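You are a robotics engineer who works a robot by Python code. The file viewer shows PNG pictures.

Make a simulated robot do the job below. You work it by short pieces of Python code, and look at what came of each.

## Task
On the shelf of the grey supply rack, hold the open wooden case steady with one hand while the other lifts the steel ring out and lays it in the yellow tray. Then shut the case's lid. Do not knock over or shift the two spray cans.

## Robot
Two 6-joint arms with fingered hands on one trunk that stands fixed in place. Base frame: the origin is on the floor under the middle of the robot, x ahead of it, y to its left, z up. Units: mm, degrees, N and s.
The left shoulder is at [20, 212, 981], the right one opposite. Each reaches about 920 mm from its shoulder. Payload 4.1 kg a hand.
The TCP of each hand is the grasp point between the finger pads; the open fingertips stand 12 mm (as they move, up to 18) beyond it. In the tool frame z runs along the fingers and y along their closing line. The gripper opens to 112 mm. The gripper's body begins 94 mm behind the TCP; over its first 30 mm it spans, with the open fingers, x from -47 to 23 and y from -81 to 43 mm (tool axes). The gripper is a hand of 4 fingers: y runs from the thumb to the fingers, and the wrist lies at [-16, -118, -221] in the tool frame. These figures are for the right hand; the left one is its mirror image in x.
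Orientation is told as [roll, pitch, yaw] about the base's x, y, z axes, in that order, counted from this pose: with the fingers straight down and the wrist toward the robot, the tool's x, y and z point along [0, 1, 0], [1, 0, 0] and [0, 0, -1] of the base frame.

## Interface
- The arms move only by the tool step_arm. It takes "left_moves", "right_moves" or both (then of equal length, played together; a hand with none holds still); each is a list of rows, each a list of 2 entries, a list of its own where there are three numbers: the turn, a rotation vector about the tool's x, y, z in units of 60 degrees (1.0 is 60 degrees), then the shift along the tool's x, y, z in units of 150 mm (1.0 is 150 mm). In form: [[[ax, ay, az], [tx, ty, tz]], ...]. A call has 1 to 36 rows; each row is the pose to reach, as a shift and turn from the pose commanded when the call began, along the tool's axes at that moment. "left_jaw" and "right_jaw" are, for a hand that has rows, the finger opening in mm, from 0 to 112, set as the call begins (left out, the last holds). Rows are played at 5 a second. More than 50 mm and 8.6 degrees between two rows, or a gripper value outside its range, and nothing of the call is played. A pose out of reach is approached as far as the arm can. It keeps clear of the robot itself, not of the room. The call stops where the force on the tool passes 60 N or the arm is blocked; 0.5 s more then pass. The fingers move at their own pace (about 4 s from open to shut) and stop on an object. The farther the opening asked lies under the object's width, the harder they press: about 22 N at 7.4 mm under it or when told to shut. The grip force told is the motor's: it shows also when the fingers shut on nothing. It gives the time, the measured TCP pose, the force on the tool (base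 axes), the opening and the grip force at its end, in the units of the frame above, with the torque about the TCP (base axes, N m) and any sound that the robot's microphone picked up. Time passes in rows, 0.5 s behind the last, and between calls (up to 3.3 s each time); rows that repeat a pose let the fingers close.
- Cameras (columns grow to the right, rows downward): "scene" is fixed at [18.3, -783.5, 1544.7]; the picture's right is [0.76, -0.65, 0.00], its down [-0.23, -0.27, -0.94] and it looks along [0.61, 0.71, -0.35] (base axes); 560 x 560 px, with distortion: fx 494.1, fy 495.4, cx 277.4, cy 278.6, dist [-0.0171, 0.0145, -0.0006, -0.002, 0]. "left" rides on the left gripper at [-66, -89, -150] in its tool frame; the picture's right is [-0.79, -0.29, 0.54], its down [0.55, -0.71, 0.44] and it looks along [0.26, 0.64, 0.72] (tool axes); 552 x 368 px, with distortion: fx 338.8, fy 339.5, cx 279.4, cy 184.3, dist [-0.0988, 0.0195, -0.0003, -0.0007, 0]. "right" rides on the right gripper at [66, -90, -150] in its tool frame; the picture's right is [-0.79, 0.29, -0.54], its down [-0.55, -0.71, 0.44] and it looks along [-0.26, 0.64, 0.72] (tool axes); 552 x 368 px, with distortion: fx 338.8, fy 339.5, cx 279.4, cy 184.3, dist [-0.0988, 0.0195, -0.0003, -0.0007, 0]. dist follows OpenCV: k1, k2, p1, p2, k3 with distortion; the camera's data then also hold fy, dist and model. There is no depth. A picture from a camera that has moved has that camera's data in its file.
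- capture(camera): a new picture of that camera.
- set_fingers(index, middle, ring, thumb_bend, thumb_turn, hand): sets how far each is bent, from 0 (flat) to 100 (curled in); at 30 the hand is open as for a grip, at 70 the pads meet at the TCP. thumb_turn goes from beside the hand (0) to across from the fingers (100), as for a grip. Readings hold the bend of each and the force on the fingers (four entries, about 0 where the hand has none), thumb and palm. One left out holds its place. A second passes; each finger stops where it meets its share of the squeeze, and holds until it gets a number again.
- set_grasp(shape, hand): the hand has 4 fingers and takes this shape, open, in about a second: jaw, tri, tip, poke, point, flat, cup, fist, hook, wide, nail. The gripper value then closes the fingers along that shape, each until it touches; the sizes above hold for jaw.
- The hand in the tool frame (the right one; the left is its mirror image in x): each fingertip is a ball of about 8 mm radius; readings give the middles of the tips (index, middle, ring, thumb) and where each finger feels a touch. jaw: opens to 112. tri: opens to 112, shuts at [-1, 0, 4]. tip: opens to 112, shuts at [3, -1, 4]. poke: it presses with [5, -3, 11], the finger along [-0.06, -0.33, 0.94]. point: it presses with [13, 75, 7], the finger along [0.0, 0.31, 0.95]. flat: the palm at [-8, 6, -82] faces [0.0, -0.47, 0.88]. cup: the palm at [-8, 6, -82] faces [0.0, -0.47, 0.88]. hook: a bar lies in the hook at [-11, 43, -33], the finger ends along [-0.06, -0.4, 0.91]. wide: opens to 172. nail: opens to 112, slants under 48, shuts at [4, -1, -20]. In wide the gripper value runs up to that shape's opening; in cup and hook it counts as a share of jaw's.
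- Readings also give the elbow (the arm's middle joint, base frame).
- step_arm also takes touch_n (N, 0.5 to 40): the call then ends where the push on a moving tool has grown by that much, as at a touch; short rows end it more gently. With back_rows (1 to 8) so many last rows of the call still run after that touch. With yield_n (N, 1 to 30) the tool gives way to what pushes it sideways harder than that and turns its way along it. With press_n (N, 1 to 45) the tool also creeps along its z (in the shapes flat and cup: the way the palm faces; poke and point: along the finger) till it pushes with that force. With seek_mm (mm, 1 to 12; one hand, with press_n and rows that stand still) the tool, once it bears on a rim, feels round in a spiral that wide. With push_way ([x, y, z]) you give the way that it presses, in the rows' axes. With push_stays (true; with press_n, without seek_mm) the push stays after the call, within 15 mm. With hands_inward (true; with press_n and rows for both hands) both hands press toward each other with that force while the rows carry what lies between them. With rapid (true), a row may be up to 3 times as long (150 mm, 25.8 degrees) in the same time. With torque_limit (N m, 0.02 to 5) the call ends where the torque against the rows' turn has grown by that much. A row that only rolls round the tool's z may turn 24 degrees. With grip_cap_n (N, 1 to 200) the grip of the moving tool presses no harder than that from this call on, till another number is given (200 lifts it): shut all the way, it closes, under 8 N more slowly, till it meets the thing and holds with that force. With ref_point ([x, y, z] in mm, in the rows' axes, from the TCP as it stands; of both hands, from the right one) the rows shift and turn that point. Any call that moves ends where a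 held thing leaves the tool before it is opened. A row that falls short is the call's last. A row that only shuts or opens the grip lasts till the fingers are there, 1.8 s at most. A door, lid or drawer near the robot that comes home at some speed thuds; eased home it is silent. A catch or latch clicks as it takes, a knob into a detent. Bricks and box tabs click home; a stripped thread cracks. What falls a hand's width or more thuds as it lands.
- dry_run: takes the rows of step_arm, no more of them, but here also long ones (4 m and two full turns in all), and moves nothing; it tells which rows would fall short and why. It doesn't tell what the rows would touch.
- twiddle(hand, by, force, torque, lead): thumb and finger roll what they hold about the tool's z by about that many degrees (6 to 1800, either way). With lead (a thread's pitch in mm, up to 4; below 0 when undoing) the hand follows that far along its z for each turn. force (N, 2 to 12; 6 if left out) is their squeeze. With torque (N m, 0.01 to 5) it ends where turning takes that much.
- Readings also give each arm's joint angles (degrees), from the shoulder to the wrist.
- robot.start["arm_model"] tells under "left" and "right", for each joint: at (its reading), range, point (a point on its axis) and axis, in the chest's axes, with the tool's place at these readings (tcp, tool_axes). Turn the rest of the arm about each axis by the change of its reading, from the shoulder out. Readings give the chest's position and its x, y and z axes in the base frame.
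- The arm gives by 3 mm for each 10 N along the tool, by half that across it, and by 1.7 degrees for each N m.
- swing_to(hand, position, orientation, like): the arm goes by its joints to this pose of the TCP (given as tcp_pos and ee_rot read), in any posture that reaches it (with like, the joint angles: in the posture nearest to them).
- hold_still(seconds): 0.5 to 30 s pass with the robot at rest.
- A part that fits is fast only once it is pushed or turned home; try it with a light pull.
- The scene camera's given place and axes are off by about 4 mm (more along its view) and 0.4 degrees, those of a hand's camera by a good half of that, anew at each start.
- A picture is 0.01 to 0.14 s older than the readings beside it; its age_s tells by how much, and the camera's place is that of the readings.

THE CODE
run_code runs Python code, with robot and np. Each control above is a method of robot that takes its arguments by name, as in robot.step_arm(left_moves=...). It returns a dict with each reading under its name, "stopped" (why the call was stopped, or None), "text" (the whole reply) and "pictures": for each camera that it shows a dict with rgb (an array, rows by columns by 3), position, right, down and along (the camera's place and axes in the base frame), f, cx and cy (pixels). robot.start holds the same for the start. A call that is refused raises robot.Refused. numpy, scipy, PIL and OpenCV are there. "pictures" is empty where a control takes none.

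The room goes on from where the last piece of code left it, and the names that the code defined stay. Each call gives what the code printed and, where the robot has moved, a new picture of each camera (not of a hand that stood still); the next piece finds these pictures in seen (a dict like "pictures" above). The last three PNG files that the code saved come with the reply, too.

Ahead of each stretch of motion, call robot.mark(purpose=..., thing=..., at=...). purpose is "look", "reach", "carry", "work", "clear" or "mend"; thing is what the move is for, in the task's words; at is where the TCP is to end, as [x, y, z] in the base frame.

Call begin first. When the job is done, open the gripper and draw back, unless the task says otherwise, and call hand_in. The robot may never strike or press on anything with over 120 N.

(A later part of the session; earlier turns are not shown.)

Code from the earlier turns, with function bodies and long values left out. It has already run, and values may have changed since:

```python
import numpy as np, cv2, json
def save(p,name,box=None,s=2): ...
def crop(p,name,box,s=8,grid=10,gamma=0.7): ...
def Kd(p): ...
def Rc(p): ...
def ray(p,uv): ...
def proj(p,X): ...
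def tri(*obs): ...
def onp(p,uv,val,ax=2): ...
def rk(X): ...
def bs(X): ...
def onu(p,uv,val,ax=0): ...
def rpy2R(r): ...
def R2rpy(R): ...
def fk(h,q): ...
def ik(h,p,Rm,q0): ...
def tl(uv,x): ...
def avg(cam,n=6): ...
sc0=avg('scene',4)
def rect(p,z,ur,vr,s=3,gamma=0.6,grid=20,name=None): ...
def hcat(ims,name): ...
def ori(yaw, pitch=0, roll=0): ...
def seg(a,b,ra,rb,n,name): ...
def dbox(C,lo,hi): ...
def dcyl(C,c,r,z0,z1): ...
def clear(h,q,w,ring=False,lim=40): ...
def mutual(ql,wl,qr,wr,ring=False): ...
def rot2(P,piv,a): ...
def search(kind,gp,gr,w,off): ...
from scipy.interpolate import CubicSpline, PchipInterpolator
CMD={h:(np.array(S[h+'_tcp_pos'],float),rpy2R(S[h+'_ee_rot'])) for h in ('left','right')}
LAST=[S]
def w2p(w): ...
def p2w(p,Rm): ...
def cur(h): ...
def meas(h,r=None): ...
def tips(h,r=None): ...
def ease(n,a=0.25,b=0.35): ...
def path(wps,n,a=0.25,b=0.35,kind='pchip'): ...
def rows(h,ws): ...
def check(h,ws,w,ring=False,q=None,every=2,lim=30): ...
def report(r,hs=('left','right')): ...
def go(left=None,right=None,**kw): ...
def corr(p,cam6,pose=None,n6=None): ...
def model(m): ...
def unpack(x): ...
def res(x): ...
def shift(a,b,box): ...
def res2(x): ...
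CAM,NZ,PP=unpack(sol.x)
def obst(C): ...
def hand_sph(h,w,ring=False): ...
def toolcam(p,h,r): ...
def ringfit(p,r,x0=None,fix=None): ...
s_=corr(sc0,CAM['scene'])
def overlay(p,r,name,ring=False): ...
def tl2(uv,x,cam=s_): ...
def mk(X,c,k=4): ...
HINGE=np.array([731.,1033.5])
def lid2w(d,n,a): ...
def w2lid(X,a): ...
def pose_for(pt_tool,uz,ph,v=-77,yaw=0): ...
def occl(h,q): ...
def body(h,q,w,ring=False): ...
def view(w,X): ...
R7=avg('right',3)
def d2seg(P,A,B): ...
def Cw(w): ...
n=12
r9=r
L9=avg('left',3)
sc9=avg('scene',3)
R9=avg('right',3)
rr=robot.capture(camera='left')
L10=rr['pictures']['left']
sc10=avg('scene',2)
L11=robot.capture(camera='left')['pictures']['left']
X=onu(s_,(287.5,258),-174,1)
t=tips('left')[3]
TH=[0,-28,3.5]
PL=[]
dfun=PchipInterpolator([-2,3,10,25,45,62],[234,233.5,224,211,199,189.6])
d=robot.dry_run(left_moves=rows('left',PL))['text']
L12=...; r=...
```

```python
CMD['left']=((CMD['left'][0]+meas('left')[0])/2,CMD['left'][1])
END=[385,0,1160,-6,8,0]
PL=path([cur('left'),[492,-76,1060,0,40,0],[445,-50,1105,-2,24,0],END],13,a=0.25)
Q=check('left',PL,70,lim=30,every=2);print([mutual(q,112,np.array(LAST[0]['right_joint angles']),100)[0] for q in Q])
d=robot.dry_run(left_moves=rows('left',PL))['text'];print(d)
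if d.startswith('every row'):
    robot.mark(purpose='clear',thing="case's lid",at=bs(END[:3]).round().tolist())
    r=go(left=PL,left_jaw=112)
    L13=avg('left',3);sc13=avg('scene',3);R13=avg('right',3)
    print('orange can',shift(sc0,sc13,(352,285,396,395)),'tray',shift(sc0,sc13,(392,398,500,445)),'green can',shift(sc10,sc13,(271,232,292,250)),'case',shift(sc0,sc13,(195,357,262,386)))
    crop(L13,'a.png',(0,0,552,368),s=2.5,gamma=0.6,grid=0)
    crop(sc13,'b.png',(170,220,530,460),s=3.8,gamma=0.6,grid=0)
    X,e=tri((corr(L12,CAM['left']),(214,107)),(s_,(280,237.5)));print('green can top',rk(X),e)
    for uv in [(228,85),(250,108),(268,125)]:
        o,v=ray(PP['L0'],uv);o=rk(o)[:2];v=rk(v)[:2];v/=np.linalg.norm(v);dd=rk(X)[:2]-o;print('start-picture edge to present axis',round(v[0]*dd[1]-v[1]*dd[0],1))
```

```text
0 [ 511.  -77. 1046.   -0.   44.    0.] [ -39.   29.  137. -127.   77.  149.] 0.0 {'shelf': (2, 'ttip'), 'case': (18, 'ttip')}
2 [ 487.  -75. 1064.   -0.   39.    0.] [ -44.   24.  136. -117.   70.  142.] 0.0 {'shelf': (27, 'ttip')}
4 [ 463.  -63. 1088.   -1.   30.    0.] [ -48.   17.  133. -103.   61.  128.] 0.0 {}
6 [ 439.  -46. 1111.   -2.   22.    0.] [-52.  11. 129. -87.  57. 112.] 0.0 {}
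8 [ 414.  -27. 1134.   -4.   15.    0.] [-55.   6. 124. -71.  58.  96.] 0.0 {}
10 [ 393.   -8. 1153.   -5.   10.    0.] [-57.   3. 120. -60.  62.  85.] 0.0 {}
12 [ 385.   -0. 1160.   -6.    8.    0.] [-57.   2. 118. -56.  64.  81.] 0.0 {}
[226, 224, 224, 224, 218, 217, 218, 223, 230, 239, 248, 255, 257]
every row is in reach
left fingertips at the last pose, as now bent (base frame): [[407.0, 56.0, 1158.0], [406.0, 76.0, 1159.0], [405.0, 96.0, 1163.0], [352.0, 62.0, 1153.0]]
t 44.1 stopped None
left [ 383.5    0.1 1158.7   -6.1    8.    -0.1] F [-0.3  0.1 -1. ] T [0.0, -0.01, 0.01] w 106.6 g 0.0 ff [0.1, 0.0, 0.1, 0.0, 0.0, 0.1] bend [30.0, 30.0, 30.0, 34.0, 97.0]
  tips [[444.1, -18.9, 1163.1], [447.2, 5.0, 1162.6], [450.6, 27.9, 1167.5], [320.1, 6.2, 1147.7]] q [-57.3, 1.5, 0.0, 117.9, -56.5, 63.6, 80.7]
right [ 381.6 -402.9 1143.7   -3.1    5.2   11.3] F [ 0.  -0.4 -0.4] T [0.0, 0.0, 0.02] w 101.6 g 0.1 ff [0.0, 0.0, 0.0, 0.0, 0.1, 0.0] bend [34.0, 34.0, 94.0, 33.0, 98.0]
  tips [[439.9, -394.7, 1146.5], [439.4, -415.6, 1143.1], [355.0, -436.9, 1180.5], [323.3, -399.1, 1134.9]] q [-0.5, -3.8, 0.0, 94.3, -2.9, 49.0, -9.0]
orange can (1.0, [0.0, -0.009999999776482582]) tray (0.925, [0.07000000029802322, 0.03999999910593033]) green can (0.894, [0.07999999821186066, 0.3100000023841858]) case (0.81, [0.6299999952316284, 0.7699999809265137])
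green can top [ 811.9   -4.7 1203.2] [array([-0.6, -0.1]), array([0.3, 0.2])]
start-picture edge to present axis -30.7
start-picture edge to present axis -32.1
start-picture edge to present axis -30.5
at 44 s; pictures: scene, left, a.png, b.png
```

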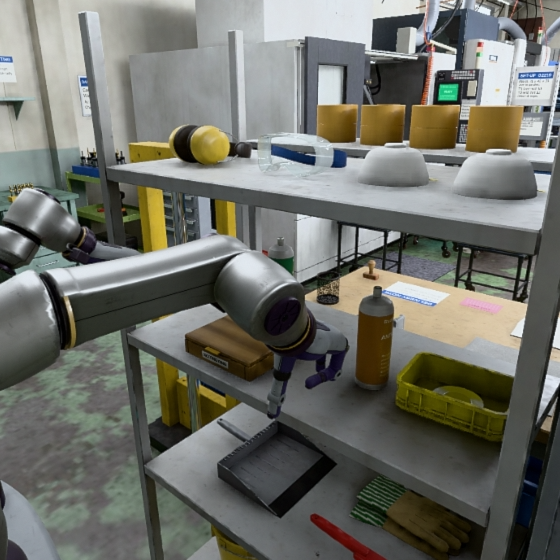

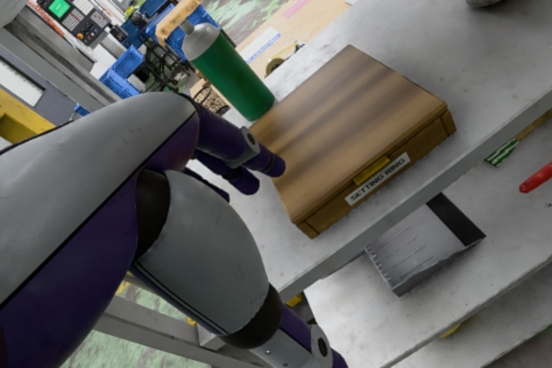

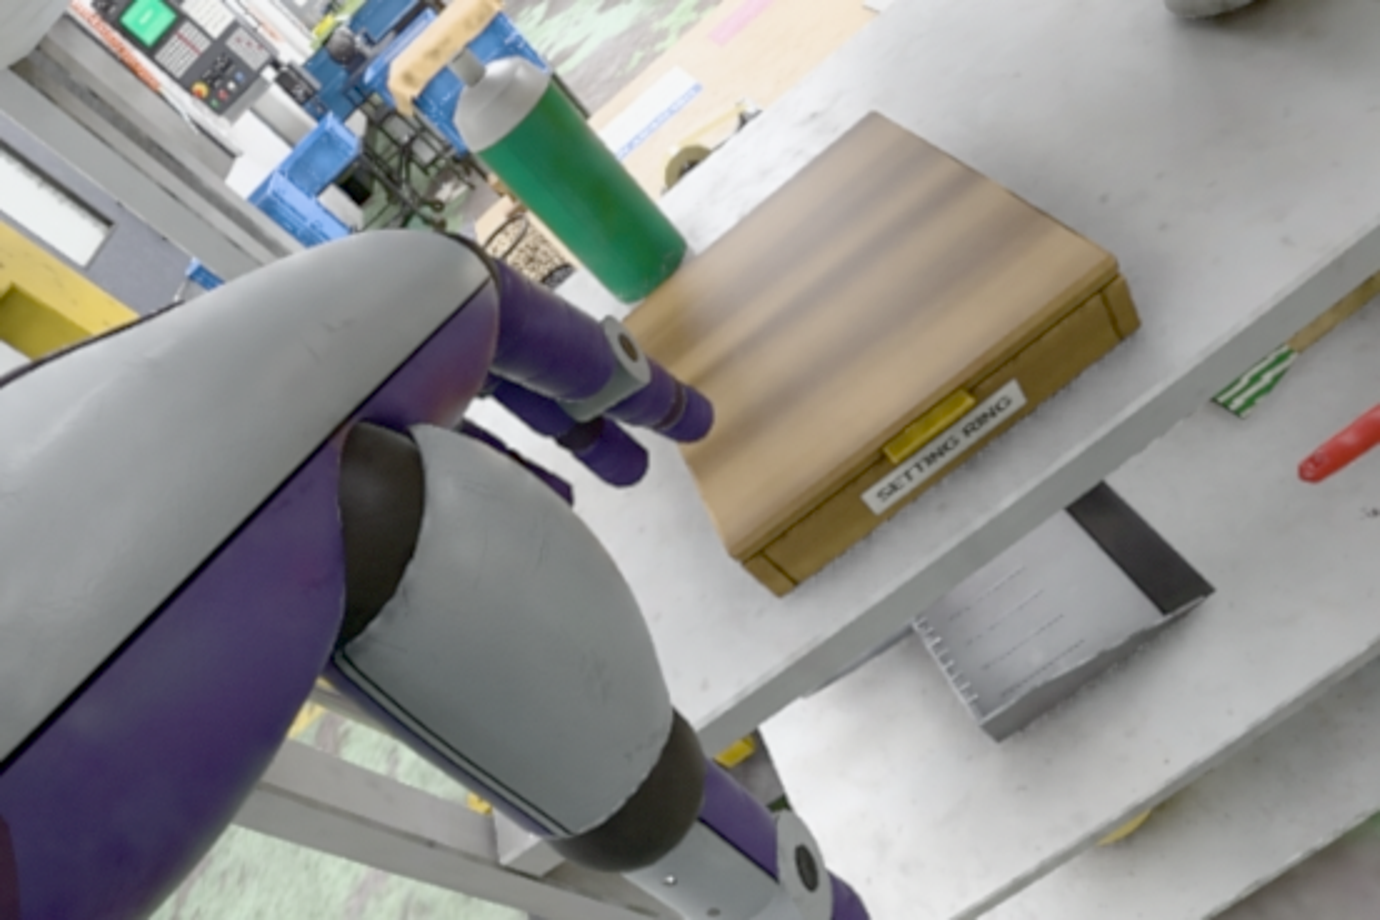

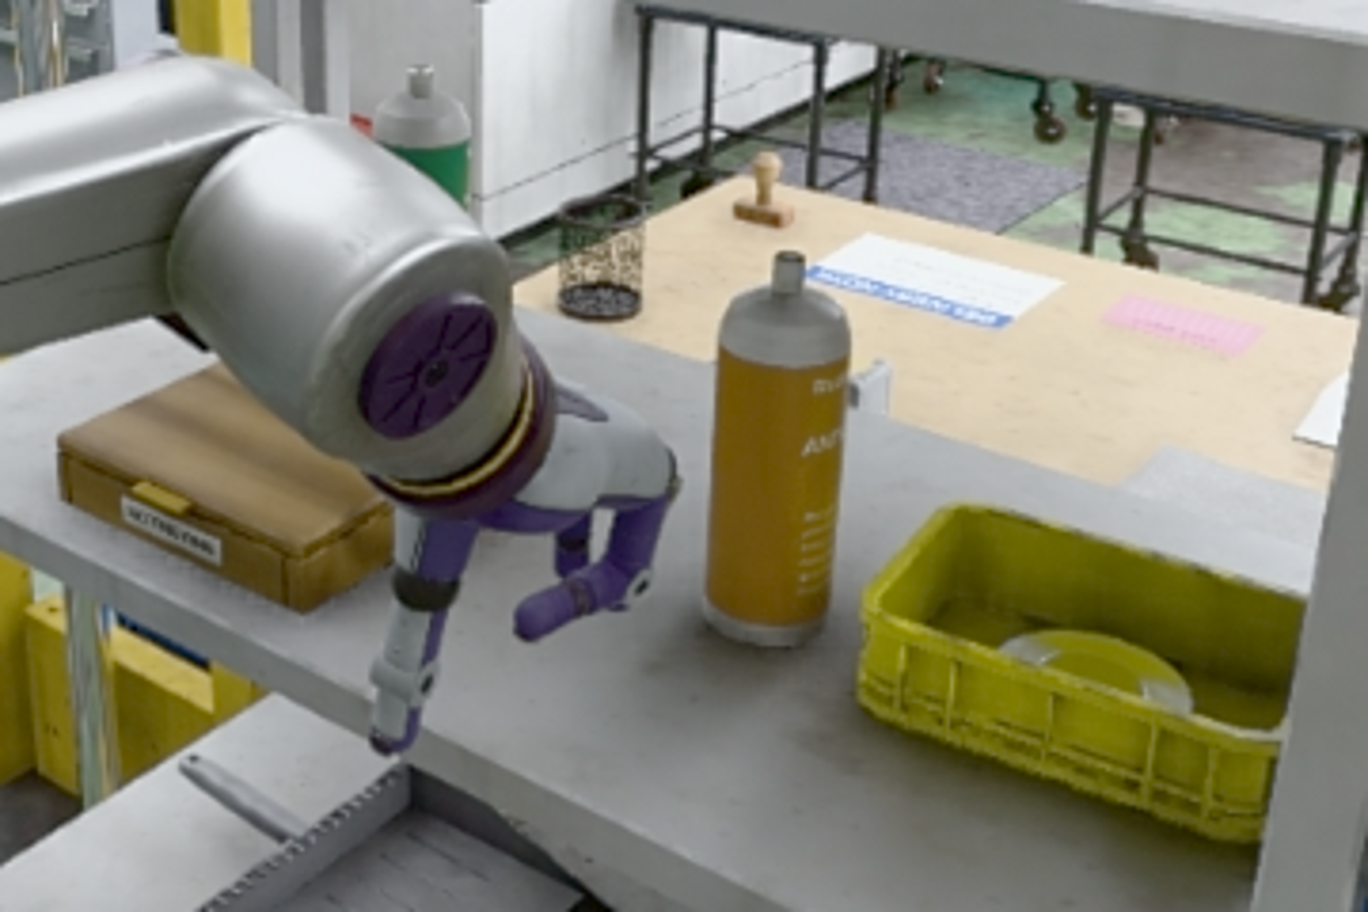

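Request:
hand_in()

```text
Handed in.
```

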